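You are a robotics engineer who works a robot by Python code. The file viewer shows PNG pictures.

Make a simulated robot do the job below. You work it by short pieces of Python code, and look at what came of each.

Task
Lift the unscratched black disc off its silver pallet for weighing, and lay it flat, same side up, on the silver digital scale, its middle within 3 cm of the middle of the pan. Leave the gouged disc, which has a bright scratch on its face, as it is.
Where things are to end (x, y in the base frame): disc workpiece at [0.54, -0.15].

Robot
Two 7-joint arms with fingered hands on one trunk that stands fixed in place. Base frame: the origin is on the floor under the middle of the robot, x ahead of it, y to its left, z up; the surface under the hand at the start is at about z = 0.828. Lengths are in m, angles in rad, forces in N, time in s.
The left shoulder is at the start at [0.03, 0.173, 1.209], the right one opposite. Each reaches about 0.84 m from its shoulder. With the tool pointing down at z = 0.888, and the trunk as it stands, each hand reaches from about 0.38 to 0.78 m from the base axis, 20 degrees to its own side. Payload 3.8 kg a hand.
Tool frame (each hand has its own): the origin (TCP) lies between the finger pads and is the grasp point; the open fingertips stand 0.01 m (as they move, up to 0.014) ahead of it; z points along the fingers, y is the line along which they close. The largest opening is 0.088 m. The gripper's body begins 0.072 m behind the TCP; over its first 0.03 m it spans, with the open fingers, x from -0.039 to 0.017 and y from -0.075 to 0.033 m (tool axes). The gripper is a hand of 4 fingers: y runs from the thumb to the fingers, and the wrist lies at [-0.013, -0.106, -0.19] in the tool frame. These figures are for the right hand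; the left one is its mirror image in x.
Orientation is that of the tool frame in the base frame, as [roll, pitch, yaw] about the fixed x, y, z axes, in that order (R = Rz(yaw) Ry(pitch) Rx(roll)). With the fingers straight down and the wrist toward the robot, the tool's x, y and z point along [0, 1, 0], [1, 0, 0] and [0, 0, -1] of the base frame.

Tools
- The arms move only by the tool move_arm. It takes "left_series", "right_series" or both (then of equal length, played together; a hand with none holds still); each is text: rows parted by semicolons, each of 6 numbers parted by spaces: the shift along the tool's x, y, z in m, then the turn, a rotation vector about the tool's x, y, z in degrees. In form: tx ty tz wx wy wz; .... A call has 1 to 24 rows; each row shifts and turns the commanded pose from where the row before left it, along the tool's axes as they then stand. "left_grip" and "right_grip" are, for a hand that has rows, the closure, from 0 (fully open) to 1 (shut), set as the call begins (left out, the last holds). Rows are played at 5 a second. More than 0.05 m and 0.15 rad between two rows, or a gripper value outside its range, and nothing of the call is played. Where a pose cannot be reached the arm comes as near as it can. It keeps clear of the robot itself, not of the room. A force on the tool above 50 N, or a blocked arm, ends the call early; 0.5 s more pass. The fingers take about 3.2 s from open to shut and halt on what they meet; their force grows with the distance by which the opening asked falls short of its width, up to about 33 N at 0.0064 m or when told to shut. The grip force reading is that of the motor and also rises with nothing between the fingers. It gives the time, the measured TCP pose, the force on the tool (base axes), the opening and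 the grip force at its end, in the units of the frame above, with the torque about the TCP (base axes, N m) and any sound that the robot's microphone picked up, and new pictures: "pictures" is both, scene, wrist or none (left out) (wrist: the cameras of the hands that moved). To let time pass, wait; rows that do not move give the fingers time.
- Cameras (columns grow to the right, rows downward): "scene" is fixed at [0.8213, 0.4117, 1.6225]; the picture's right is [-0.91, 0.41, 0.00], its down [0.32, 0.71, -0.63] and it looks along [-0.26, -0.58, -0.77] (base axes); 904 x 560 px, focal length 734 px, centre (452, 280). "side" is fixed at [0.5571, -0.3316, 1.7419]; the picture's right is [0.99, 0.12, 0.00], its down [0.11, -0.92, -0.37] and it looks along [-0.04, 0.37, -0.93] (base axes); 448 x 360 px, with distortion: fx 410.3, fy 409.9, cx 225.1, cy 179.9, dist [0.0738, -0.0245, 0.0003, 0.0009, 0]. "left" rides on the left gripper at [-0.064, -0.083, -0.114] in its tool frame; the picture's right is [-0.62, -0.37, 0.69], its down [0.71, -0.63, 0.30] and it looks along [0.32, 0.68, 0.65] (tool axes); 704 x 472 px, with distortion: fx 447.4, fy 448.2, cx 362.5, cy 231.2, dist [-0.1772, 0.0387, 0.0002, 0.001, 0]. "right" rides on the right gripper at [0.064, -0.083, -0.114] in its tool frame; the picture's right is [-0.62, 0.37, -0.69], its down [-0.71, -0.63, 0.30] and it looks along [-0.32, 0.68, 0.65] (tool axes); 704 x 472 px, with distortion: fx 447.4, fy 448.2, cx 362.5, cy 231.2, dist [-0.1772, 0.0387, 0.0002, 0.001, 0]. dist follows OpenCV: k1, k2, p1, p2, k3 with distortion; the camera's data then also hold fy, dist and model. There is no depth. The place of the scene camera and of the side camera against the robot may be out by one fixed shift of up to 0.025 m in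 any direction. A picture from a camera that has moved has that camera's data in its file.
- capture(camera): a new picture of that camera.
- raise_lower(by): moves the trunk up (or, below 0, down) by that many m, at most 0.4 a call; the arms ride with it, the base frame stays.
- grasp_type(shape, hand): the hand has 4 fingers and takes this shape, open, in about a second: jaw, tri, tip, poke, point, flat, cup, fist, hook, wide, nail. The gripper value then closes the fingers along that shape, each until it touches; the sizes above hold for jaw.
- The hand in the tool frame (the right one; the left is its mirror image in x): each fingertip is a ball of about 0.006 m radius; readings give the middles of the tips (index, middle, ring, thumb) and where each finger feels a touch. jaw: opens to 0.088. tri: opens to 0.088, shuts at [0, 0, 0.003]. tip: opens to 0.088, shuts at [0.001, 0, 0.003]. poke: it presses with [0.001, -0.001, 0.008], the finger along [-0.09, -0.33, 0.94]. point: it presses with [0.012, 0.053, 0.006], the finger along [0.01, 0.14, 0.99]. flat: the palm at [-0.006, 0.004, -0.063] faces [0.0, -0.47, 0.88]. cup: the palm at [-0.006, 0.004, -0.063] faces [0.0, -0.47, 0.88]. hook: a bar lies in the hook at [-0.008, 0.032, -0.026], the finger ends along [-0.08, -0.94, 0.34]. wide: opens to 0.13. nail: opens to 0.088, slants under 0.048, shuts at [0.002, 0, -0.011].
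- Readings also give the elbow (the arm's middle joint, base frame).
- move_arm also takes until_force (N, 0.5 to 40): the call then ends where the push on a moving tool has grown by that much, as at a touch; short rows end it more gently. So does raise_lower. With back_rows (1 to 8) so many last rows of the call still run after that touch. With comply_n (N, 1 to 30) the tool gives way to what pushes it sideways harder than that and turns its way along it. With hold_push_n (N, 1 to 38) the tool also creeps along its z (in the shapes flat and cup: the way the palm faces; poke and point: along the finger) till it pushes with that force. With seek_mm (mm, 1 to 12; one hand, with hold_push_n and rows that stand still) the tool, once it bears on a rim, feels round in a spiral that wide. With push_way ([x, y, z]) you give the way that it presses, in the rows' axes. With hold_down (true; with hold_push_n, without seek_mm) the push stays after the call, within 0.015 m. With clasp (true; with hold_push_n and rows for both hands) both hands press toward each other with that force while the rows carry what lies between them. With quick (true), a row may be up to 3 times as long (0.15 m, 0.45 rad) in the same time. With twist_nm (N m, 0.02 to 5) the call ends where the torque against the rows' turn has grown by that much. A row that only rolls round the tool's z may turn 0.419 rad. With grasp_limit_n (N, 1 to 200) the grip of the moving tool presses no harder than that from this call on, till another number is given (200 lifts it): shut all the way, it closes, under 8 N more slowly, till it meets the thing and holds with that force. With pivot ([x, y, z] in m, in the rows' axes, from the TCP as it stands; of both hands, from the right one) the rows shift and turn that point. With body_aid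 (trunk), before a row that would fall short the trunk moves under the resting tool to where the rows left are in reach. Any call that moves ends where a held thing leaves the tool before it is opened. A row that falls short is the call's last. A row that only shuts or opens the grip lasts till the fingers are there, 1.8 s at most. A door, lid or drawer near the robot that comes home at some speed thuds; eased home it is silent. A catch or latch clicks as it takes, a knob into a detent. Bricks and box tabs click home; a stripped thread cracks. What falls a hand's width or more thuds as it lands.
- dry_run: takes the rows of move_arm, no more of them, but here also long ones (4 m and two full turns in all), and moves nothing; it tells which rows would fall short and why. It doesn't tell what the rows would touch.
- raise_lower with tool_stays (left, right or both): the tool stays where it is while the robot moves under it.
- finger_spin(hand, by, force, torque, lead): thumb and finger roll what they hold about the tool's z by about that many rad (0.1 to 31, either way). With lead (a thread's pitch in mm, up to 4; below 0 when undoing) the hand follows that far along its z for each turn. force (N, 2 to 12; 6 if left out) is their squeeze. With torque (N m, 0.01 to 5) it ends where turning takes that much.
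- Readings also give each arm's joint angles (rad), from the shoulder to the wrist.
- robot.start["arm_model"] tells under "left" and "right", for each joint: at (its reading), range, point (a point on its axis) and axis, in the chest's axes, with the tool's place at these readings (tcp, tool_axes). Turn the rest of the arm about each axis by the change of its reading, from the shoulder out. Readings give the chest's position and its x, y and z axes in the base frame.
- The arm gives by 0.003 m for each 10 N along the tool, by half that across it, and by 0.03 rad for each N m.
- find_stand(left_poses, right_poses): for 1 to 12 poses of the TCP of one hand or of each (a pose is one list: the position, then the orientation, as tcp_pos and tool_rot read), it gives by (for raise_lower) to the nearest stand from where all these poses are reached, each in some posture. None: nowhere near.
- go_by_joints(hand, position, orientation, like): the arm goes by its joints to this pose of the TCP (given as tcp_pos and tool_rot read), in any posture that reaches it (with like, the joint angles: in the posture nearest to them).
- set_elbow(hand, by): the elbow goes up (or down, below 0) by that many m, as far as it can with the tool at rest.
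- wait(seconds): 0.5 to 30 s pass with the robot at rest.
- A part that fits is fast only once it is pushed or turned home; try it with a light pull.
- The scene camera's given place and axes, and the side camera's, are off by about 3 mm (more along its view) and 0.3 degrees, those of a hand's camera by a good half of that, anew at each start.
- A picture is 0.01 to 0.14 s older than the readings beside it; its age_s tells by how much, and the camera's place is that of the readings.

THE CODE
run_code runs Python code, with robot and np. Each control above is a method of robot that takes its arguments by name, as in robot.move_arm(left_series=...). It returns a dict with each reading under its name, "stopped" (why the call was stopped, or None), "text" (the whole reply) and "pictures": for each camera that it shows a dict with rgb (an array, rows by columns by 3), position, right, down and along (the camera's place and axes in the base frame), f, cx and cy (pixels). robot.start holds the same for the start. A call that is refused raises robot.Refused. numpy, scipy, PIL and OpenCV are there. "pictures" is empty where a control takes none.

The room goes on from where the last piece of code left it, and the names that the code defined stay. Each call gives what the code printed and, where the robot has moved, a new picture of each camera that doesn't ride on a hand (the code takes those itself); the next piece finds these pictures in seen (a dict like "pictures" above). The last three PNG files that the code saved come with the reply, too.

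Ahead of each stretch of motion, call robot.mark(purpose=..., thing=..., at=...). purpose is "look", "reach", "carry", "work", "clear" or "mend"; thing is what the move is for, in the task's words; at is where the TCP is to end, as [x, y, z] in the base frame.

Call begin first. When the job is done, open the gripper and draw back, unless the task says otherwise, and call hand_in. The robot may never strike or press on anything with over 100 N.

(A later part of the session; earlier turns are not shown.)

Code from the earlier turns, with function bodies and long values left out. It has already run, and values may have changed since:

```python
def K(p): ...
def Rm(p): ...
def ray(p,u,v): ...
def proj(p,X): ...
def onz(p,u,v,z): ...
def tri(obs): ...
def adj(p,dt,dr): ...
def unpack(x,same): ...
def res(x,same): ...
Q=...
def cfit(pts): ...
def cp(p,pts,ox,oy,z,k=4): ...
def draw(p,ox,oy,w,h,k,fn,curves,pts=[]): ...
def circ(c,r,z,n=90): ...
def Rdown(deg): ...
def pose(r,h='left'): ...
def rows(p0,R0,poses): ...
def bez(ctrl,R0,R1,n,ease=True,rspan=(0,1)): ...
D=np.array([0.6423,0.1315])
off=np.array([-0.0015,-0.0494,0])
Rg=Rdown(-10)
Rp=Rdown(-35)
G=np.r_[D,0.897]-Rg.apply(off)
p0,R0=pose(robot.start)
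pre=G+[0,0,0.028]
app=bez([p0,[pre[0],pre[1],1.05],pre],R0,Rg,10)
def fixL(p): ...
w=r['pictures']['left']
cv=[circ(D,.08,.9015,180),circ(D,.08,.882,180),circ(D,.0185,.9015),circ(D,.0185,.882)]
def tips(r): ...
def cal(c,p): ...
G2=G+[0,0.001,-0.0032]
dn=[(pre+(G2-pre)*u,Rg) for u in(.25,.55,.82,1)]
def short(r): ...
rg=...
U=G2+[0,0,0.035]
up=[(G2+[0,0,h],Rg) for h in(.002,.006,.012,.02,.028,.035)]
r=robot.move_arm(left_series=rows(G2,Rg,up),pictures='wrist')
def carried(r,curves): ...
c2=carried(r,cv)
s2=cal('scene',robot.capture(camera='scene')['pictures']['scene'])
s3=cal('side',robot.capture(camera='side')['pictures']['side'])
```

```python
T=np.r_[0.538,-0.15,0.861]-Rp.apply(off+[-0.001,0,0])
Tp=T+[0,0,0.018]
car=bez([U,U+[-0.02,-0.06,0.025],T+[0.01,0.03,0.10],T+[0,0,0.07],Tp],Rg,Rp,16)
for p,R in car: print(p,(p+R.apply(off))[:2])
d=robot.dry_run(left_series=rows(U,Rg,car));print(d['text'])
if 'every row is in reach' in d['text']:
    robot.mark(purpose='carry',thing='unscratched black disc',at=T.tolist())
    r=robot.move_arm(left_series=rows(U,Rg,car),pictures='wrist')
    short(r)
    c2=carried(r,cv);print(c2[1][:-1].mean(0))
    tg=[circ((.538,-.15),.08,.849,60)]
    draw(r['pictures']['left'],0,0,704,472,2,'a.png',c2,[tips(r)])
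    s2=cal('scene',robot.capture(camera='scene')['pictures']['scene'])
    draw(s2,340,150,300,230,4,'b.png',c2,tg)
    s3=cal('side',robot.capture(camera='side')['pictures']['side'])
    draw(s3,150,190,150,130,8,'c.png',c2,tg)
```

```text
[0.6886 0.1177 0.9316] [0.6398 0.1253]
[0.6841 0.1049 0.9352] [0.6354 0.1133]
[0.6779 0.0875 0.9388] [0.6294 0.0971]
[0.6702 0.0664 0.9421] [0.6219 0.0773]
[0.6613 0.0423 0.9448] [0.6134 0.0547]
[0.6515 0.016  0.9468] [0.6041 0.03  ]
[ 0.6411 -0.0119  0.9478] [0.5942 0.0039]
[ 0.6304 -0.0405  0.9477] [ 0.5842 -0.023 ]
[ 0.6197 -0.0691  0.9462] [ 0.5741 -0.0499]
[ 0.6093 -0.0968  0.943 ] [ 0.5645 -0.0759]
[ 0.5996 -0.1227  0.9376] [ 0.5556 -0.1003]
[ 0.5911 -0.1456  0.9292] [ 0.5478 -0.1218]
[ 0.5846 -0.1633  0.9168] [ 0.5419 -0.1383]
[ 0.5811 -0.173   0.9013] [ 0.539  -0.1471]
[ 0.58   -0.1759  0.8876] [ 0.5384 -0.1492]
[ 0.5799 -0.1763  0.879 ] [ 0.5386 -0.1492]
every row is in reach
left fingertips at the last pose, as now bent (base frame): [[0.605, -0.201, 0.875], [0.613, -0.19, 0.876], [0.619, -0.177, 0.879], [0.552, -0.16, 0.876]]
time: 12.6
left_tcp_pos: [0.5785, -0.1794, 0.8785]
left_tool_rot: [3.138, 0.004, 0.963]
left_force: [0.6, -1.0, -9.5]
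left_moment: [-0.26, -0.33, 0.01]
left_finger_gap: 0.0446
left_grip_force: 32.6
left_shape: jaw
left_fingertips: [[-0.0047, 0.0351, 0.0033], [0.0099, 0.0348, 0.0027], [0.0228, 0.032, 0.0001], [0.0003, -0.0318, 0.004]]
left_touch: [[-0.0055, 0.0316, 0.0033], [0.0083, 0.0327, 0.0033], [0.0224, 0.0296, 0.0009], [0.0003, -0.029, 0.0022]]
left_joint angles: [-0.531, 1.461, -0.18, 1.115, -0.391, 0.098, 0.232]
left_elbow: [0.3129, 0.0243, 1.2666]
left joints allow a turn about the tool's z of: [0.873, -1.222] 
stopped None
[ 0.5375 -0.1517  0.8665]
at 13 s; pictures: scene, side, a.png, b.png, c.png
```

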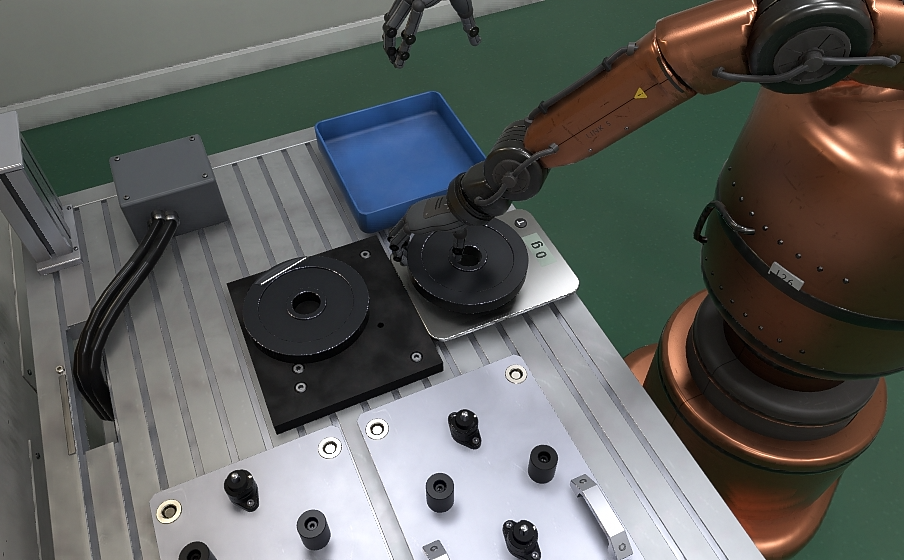

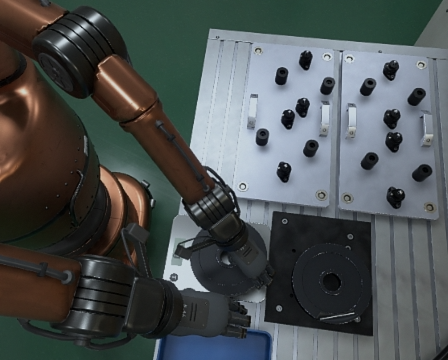

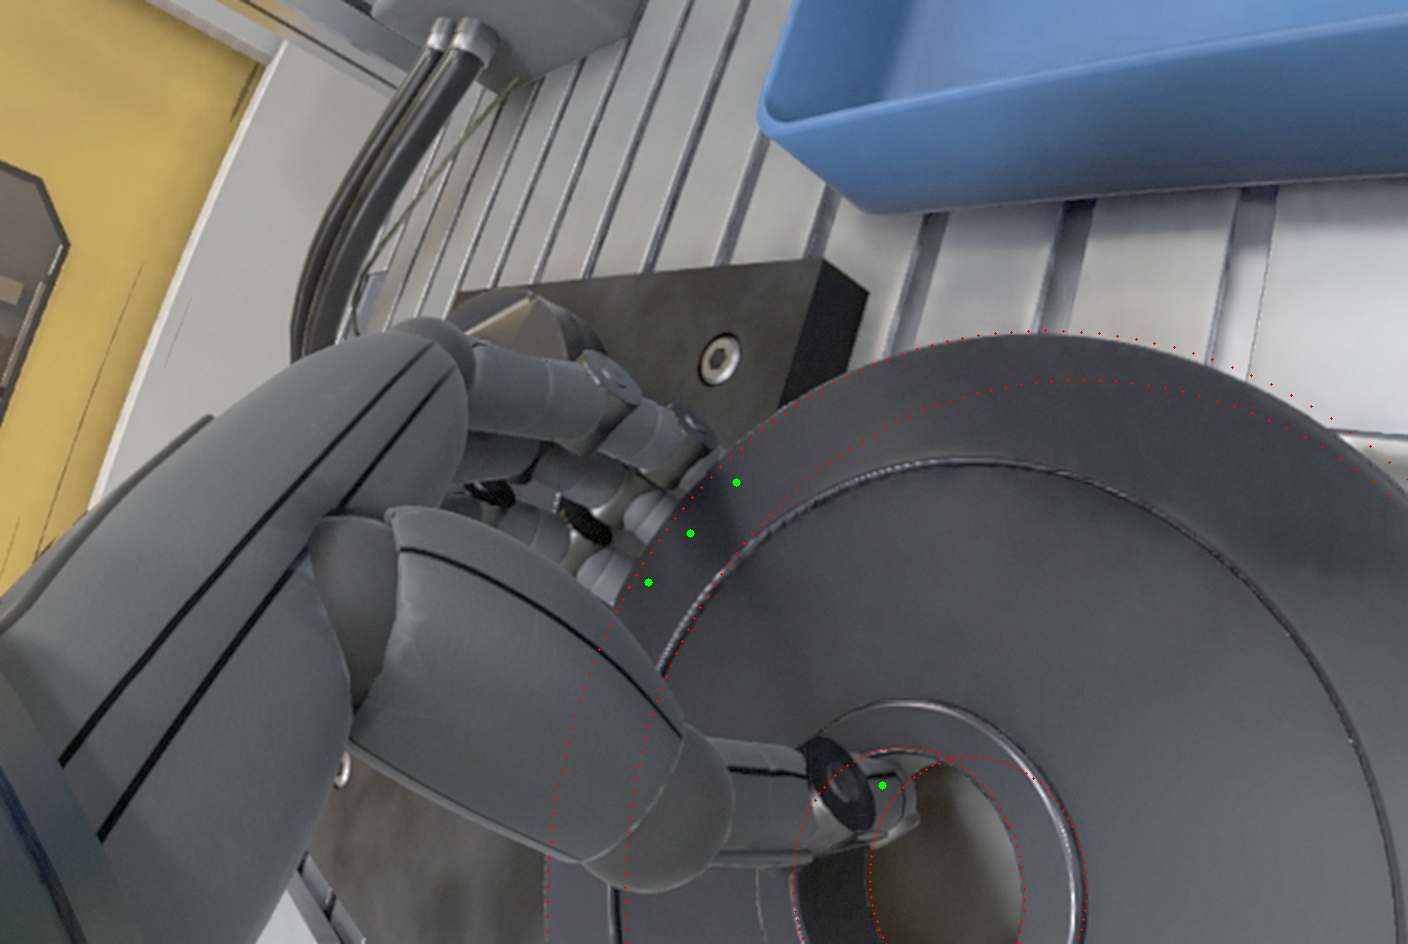

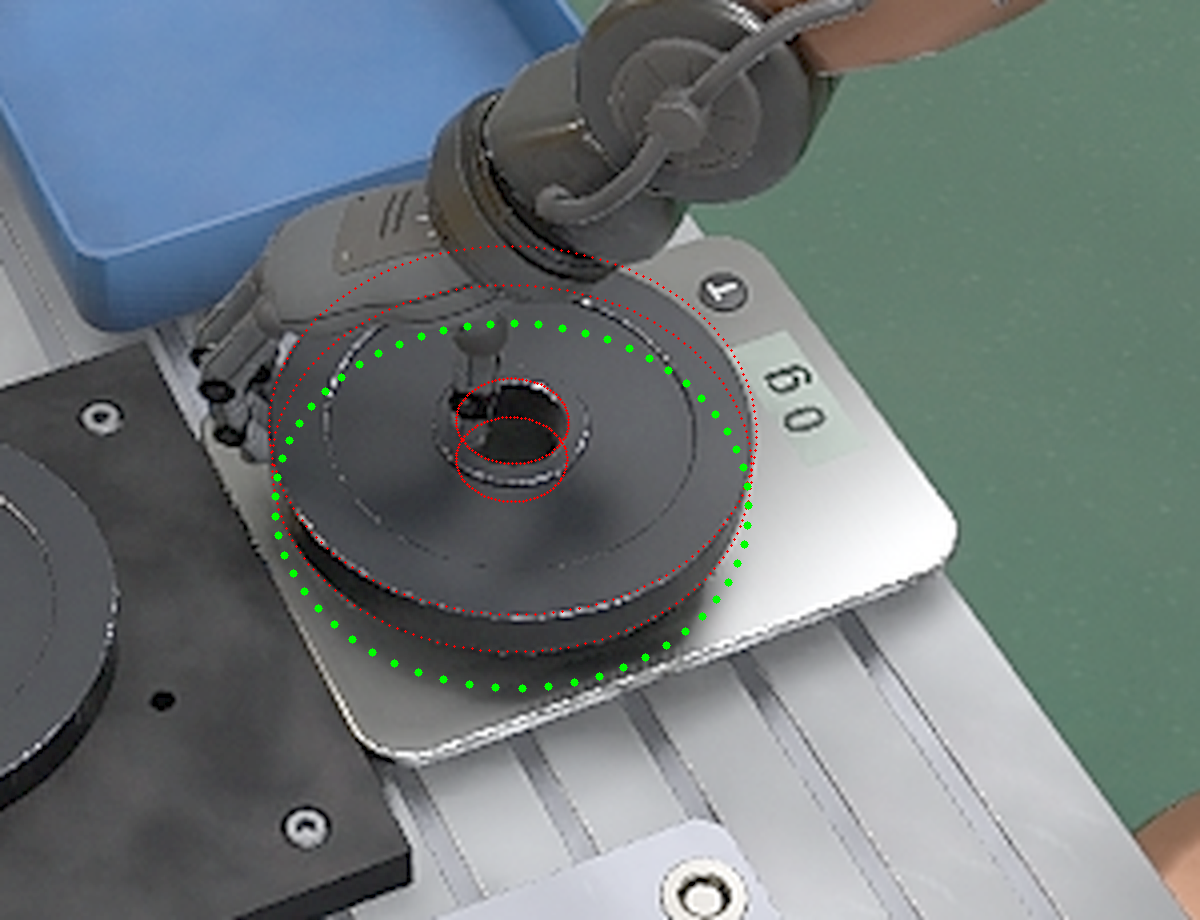

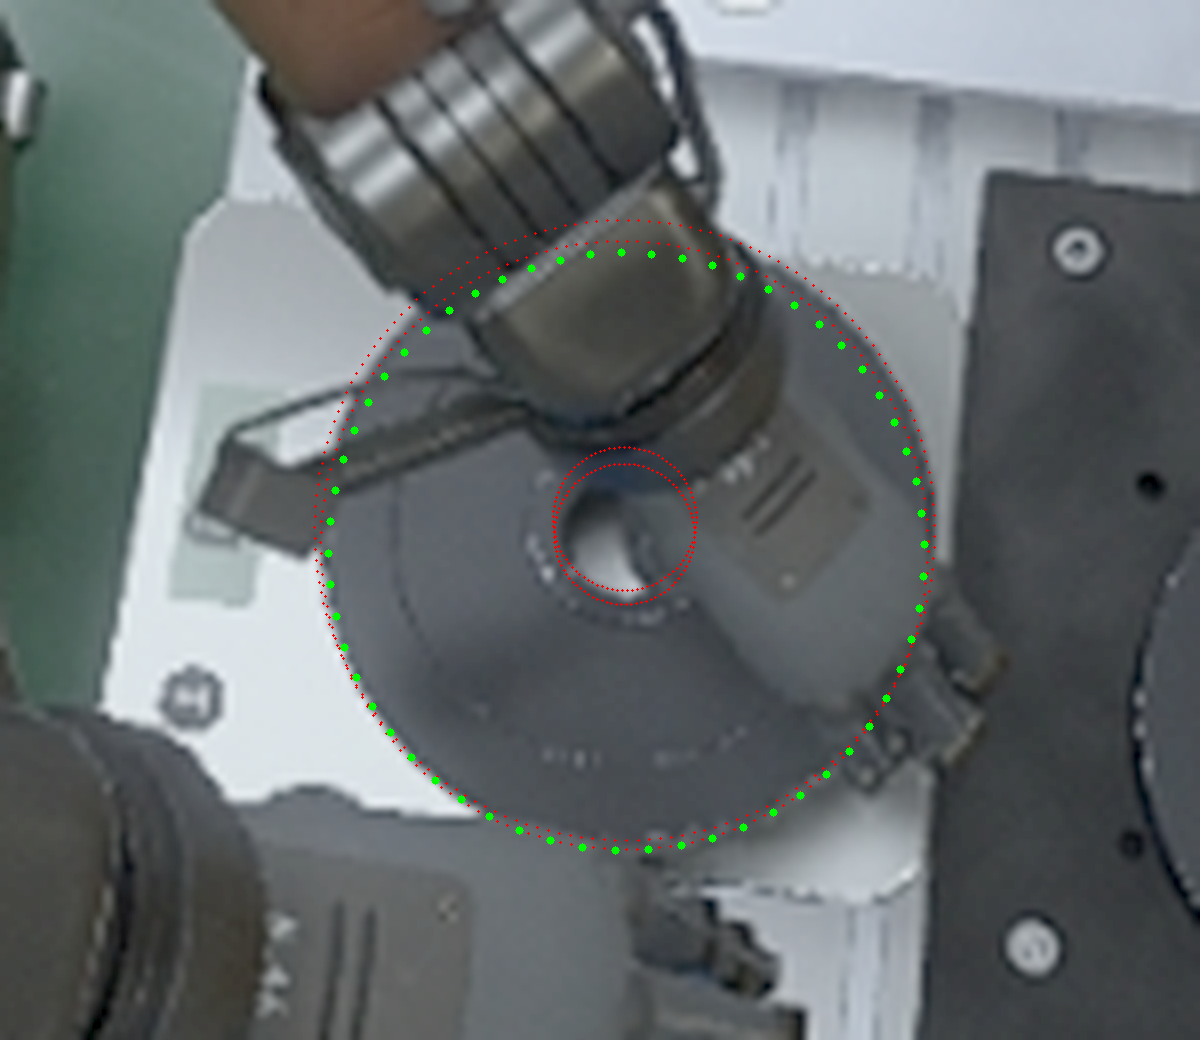

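```python
hs=np.cumsum([.004,.004,.003,.002]+[.0012]*8)
dn=[(Tp+[0,min(h/.011,1)*0.0015,-h],Rp) for h in hs]
robot.mark(purpose='carry',thing='unscratched black disc',at=T.tolist())
r=robot.move_arm(left_series=rows(Tp,Rp,dn),until_force=9,pictures='wrist')
short(r)
c2=carried(r,cv);print(c2[1][:-1].mean(0))
draw(r['pictures']['left'],0,0,704,472,2,'a.png',c2,[tips(r)])
s2=cal('scene',robot.capture(camera='scene')['pictures']['scene'])
draw(s2,340,150,300,230,4,'b.png',c2,[])
```

```text
time: 15.2
left_tcp_pos: [0.578, -0.1762, 0.8597]
left_tool_rot: [-3.126, -0.003, 0.958]
left_force: [1.9, -0.8, -3.9]
left_moment: [-0.03, 0.01, -0.03]
left_finger_gap: 0.0446
left_grip_force: 32.7
left_shape: jaw
left_fingertips: [[-0.0047, 0.0351, 0.0033], [0.0099, 0.0348, 0.0027], [0.0228, 0.032, 0.0001], [0.0003, -0.0318, 0.004]]
left_touch: [[-0.0046, 0.0322, 0.0042], [0.0093, 0.032, 0.0035], [0.0212, 0.0297, 0.0], [-0.0001, -0.0292, 0.0018]]
left_joint angles: [-0.515, 1.51, -0.178, 1.07, -0.393, 0.11, 0.223]
left_elbow: [0.3132, 0.0248, 1.2466]
left joints allow a turn about the tool's z of: [0.873, -1.047] 
stopped None
[ 0.5371 -0.1481  0.8486]
at 15 s; pictures: scene, side, a.png, b.png
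```

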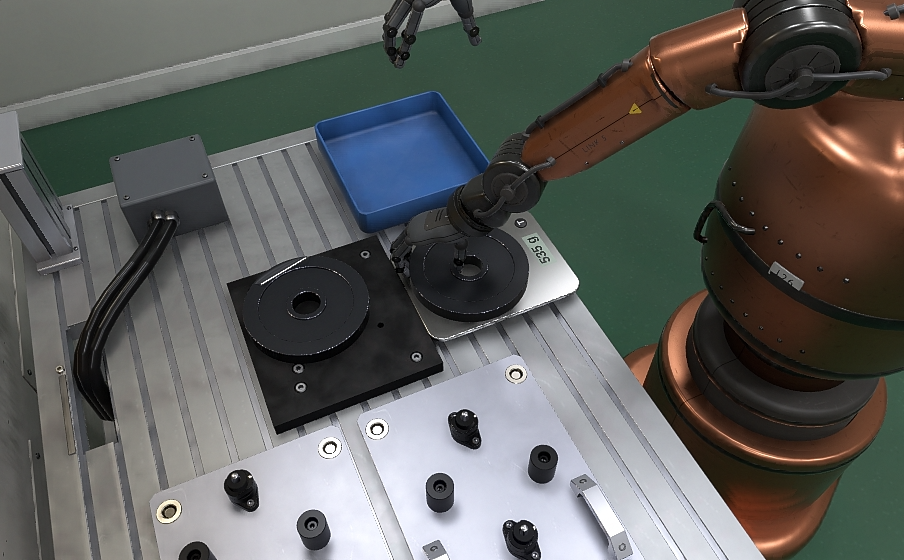

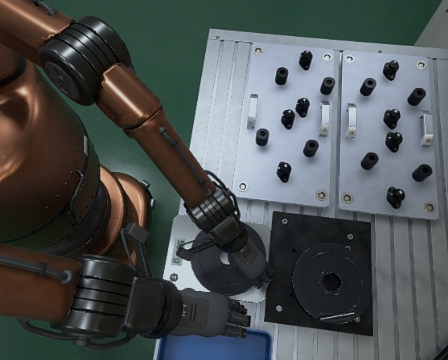

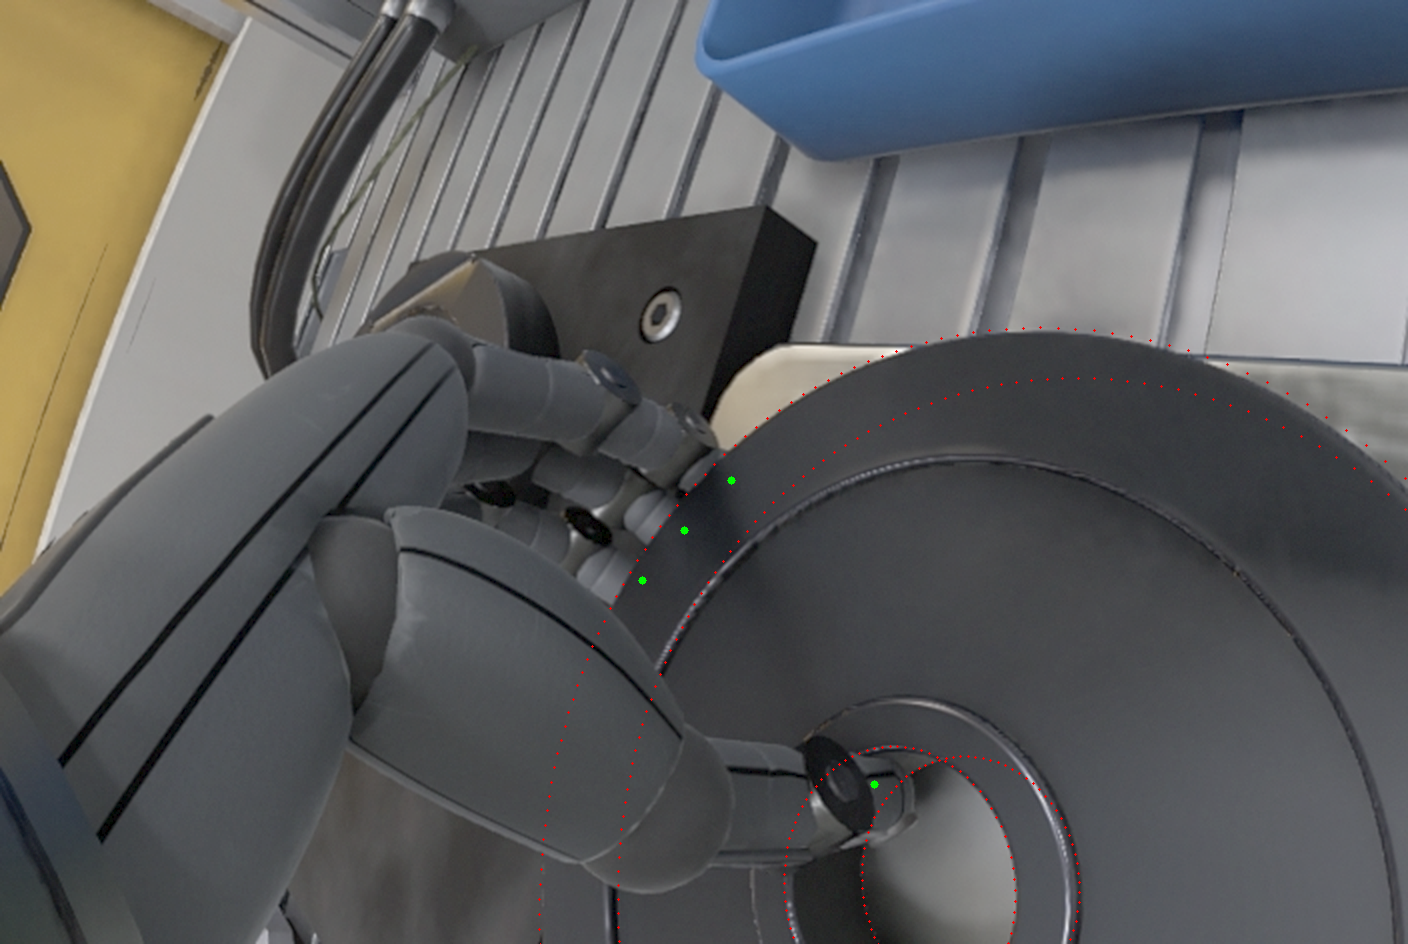

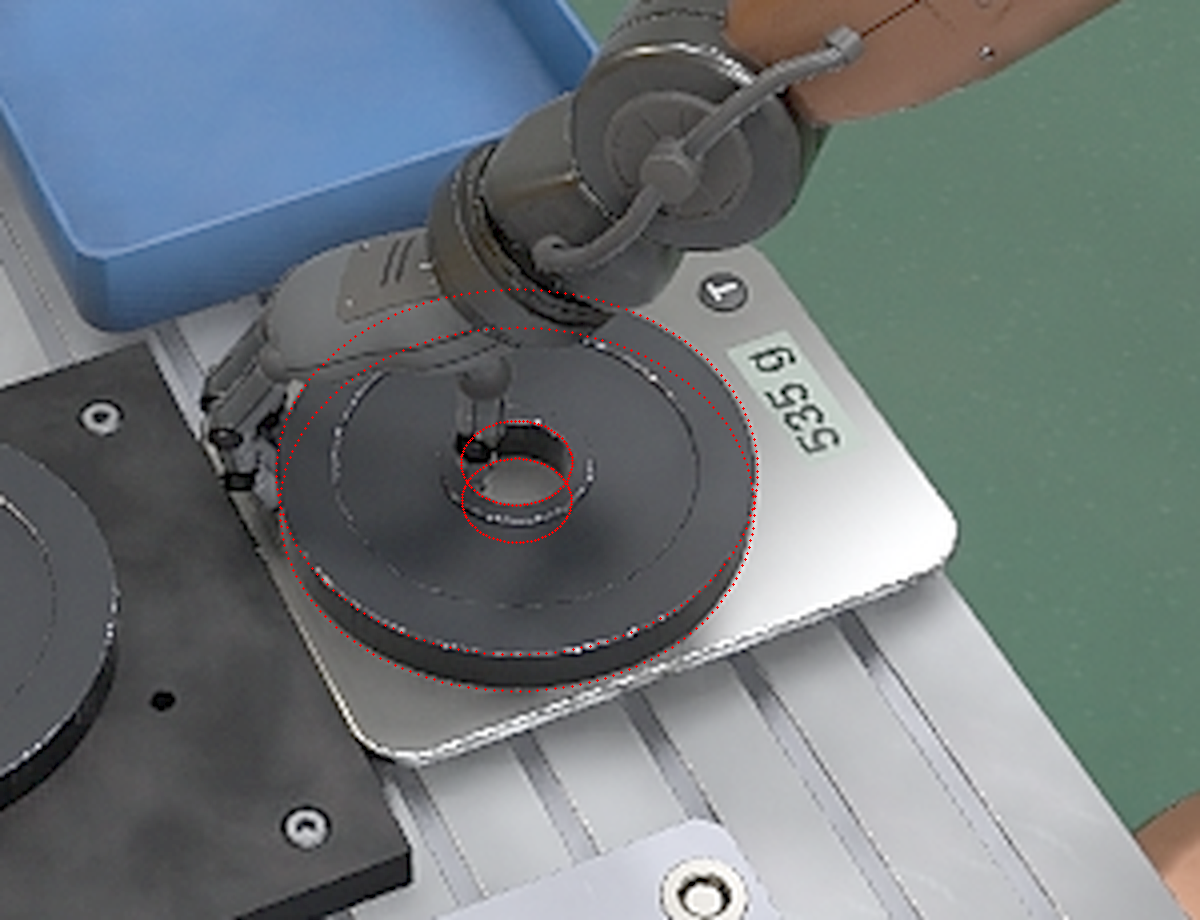

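```python
r=robot.move_arm(left_series='0 0 0.0013 0 0 0')
short(r)
robot.mark(purpose='clear',thing='unscratched black disc',at=list(r['left_tcp_pos']))
r=robot.move_arm(left_series='0 0 0 0 0 0',left_grip=0.08,pictures='wrist')
short(r);print(tips(r))
draw(r['pictures']['left'],0,0,704,472,2,'a.png',c2,[tips(r)])
s2=cal('scene',robot.capture(camera='scene')['pictures']['scene'])
draw(s2,340,150,300,230,4,'b.png',c2,[])
```

```text
time: 15.6
left_tcp_pos: [0.578, -0.1762, 0.8595]
left_tool_rot: [-3.131, -0.002, 0.961]
left_force: [0.7, 0.3, 1.1]
left_moment: [-0.02, -0.02, -0.03]
left_finger_gap: 0.0446
left_grip_force: 33.3
left_shape: jaw
left_fingertips: [[-0.0047, 0.0351, 0.0033], [0.0099, 0.0348, 0.0027], [0.0228, 0.032, 0.0001], [0.0003, -0.0318, 0.004]]
left_touch: [[-0.0049, 0.0321, 0.0037], [0.0082, 0.0321, 0.0035], [0.022, 0.0293, 0.0002], [0.0, -0.0289, 0.0019]]
left_joint angles: [-0.515, 1.511, -0.178, 1.068, -0.393, 0.11, 0.223]
left_elbow: [0.3132, 0.0248, 1.2466]
left joints allow a turn about the tool's z of: [0.698, -1.047] 
stopped None
time: 18.9
left_tcp_pos: [0.5783, -0.1757, 0.8611]
left_tool_rot: [-3.141, -0.002, 0.959]
left_force: [0.1, 1.1, -0.1]
left_mean force: [0.11, -0.08, -1.01]
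left_moment: [0.0, -0.01, 0.02]
left_finger_gap: 0.0824
left_grip_force: 0.1
left_shape: jaw
left_fingertips: [[-0.0051, 0.0451, 0.0045], [0.0096, 0.0462, 0.0035], [0.0227, 0.047, 0.0001], [-0.0001, -0.0472, 0.0016]]
left_joint angles: [-0.518, 1.503, -0.187, 1.091, -0.391, 0.08, 0.227]
left_elbow: [0.3158, 0.0257, 1.2497]
left joints allow a turn about the tool's z of: [0.873, -1.222] 
stopped None
[[ 0.6123 -0.2058  0.8566]
 [ 0.6216 -0.1944  0.8576]
 [ 0.6298 -0.1841  0.861 ]
 [ 0.5396 -0.1487  0.8595]]
at 19 s; pictures: scene, side, a.png, b.png
```

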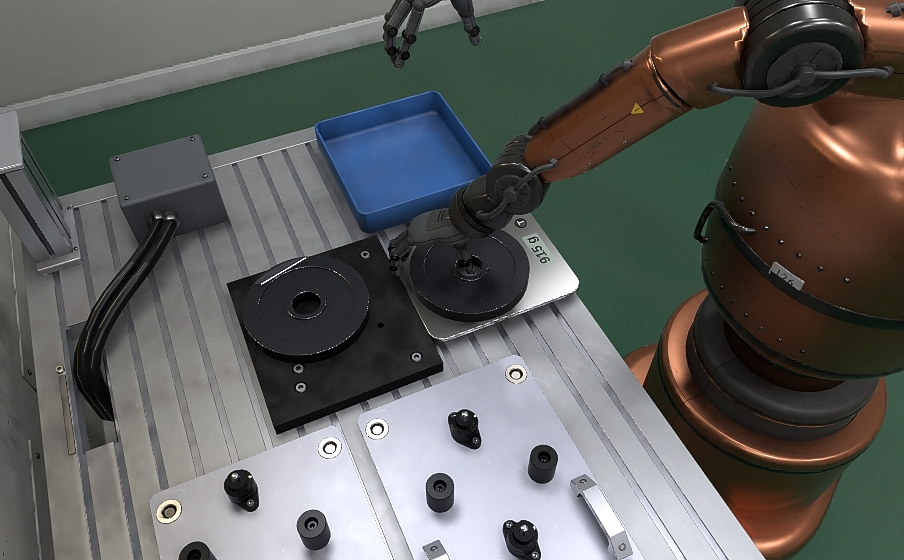

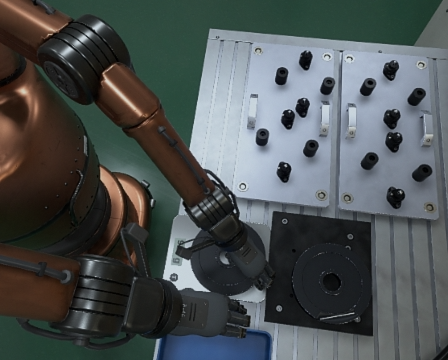

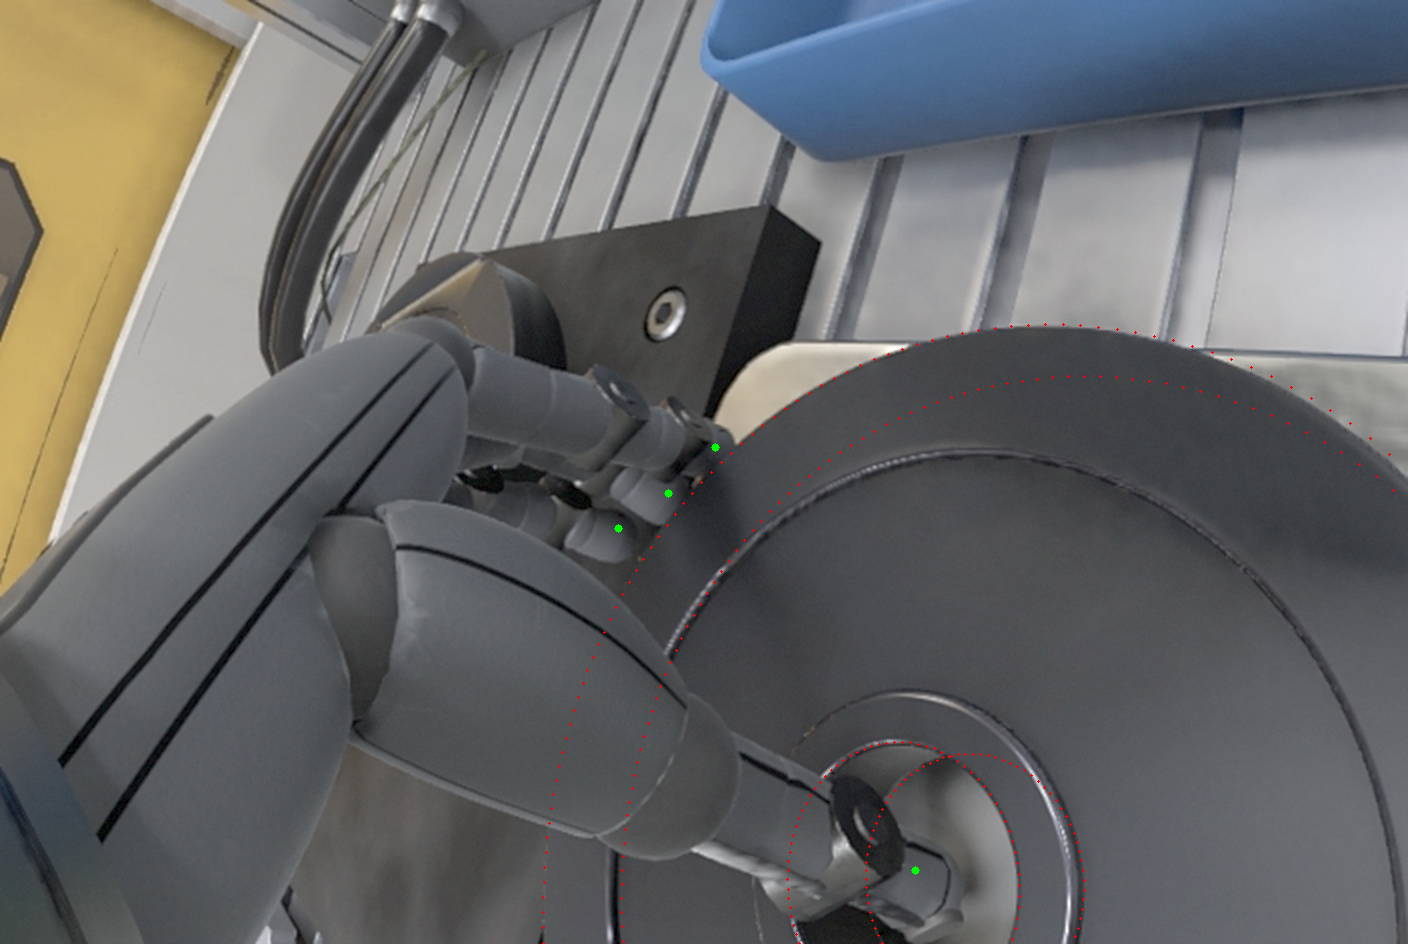

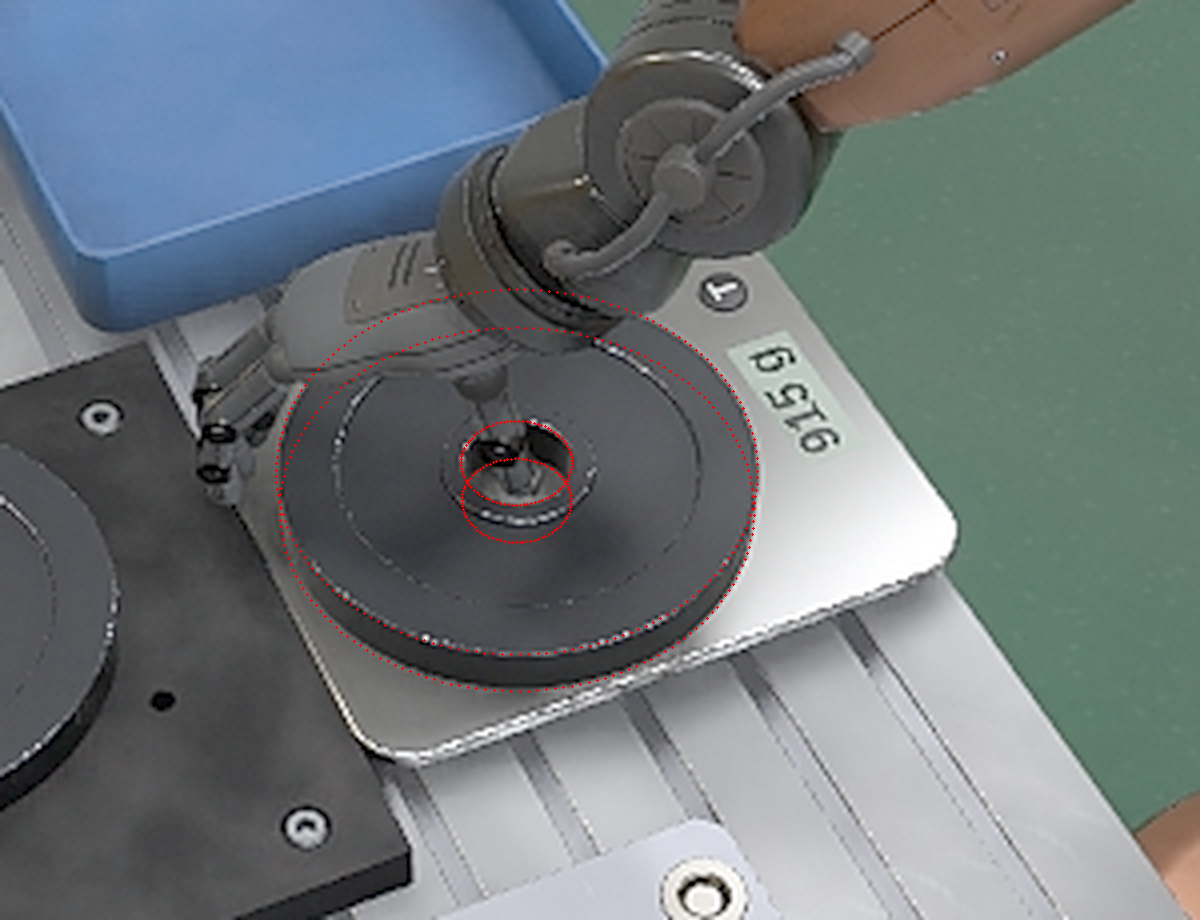

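```python
p1,_=pose(r);E=np.array([0.54,0.07,1.02])
path=[(p1+[0,0,.008],Rp),(p1+[0,0,.028],Rp)]
b=bez([p1+[0,0,.028],p1+[0,0,.11],E],Rp,Rdown(-12),36,ease=False)
path+=[b[i-1] for i in(4,9,14,19,24,29,33,35,36)]
d=robot.dry_run(left_series=rows(p1,Rp,path));print(d['text'])
robot.mark(purpose='clear',thing='unscratched black disc',at=E.tolist())
r=robot.move_arm(left_series=rows(p1,Rp,path),left_grip=0.0)
short(r)
tg=[circ((.54,-.15),.08,.8685),circ((.54,-.15),.0185,.8685,40),circ((.7535,-.1771),.08,.8695)]
s2=cal('scene',robot.capture(camera='scene')['pictures']['scene'])
draw(s2,220,180,380,220,4,'b.png',tg,[])
s3=cal('side',robot.capture(camera='side')['pictures']['side'])
draw(s3,150,190,150,130,8,'c.png',tg,[])
```

```text
every row is in reach
left fingertips at the last pose, as now bent (base frame): [[0.584, 0.055, 1.011], [0.588, 0.069, 1.012], [0.592, 0.082, 1.015], [0.495, 0.08, 1.013]]
time: 21.5
left_tcp_pos: [0.5413, 0.0698, 1.0139]
left_tool_rot: [3.14, -0.001, 1.362]
left_force: [0.7, -1.1, 0.3]
left_moment: [0.01, 0.02, 0.0]
left_finger_gap: 0.0822
left_grip_force: 0.1
left_shape: jaw
left_fingertips: [[-0.0049, 0.0491, 0.0025], [0.0092, 0.0494, 0.0038], [0.0227, 0.0508, 0.0002], [-0.0004, -0.0507, 0.0011]]
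left_joint angles: [-0.539, 0.801, -0.499, 1.916, -0.316, -0.103, 0.283]
left_elbow: [0.2563, 0.1347, 1.4359]
left joints allow a turn about the tool's z of: [2.618, -2.793] 
stopped None
at 23 s; pictures: scene, side, b.png, c.png
```

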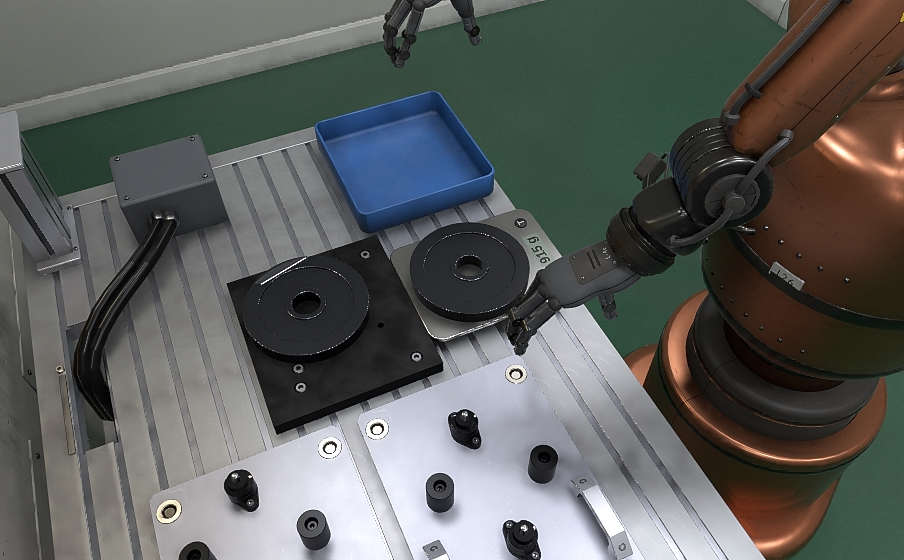

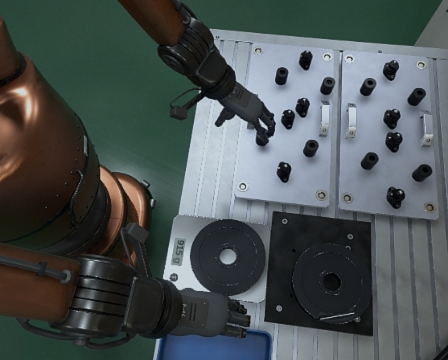

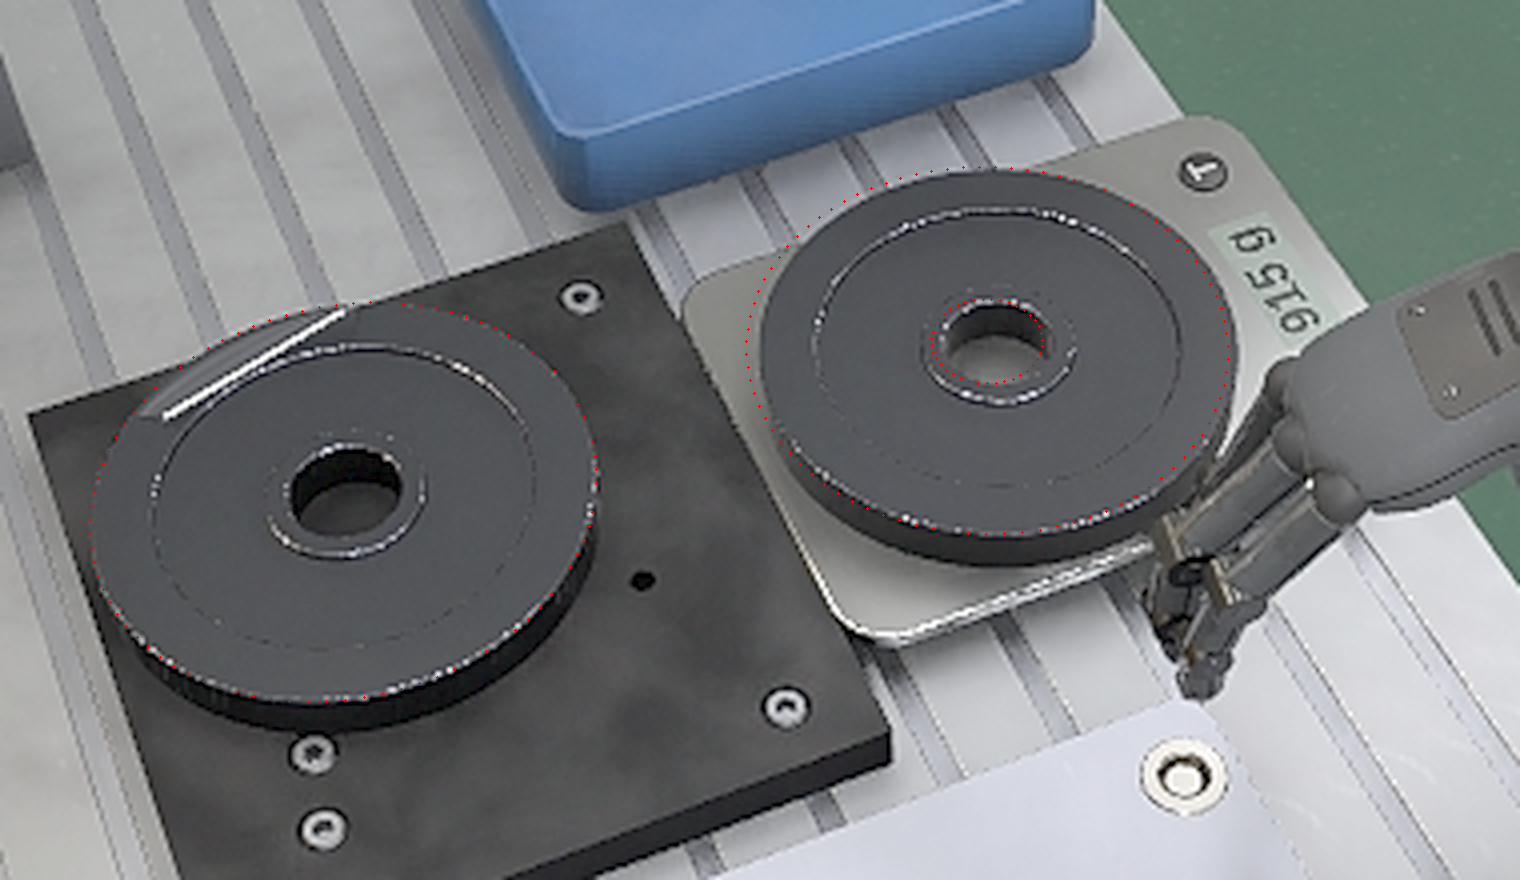

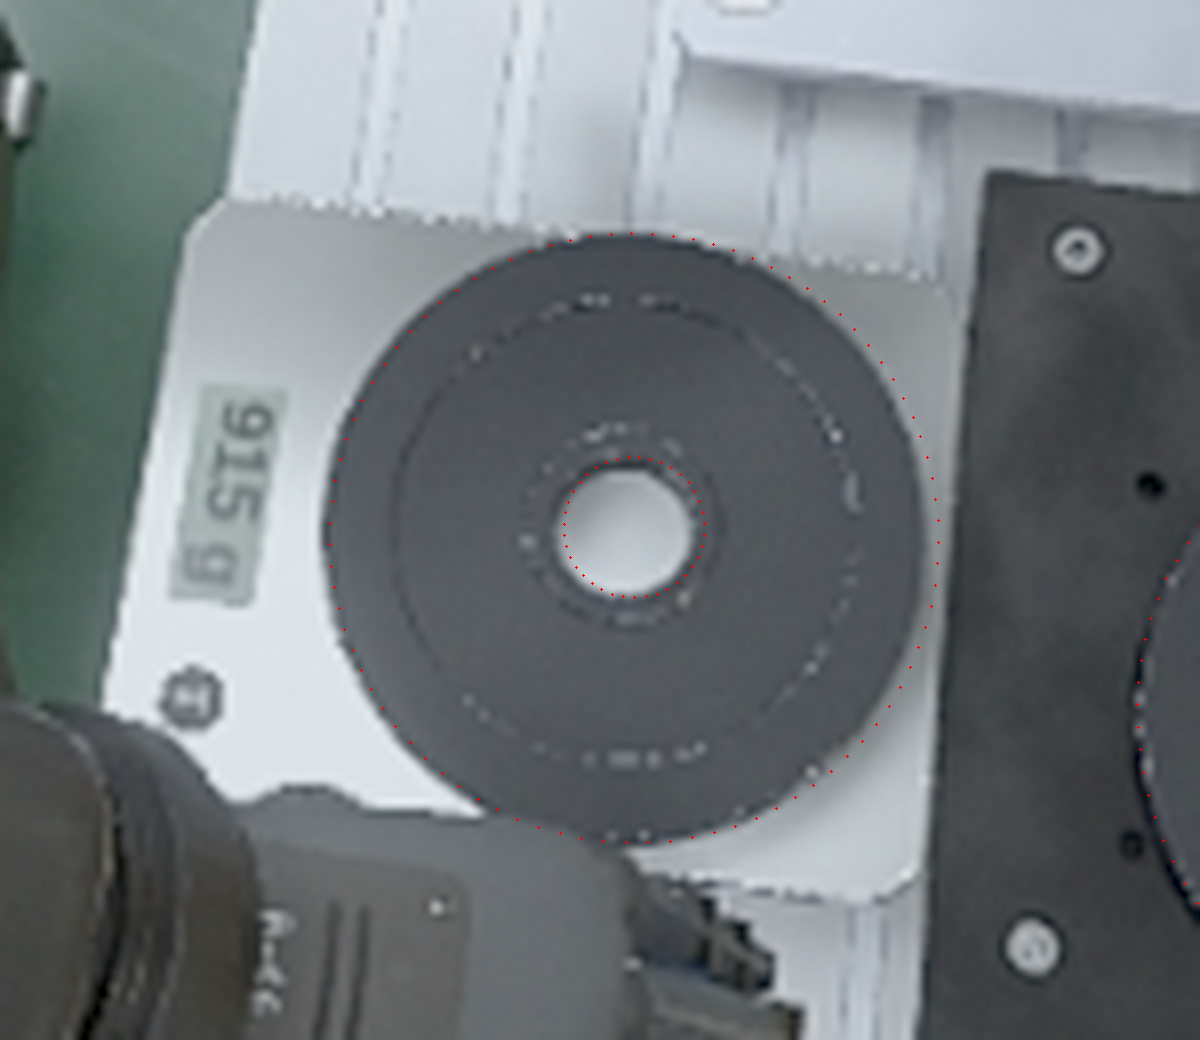

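Request:
hand_in()

```text
Handed in.
```

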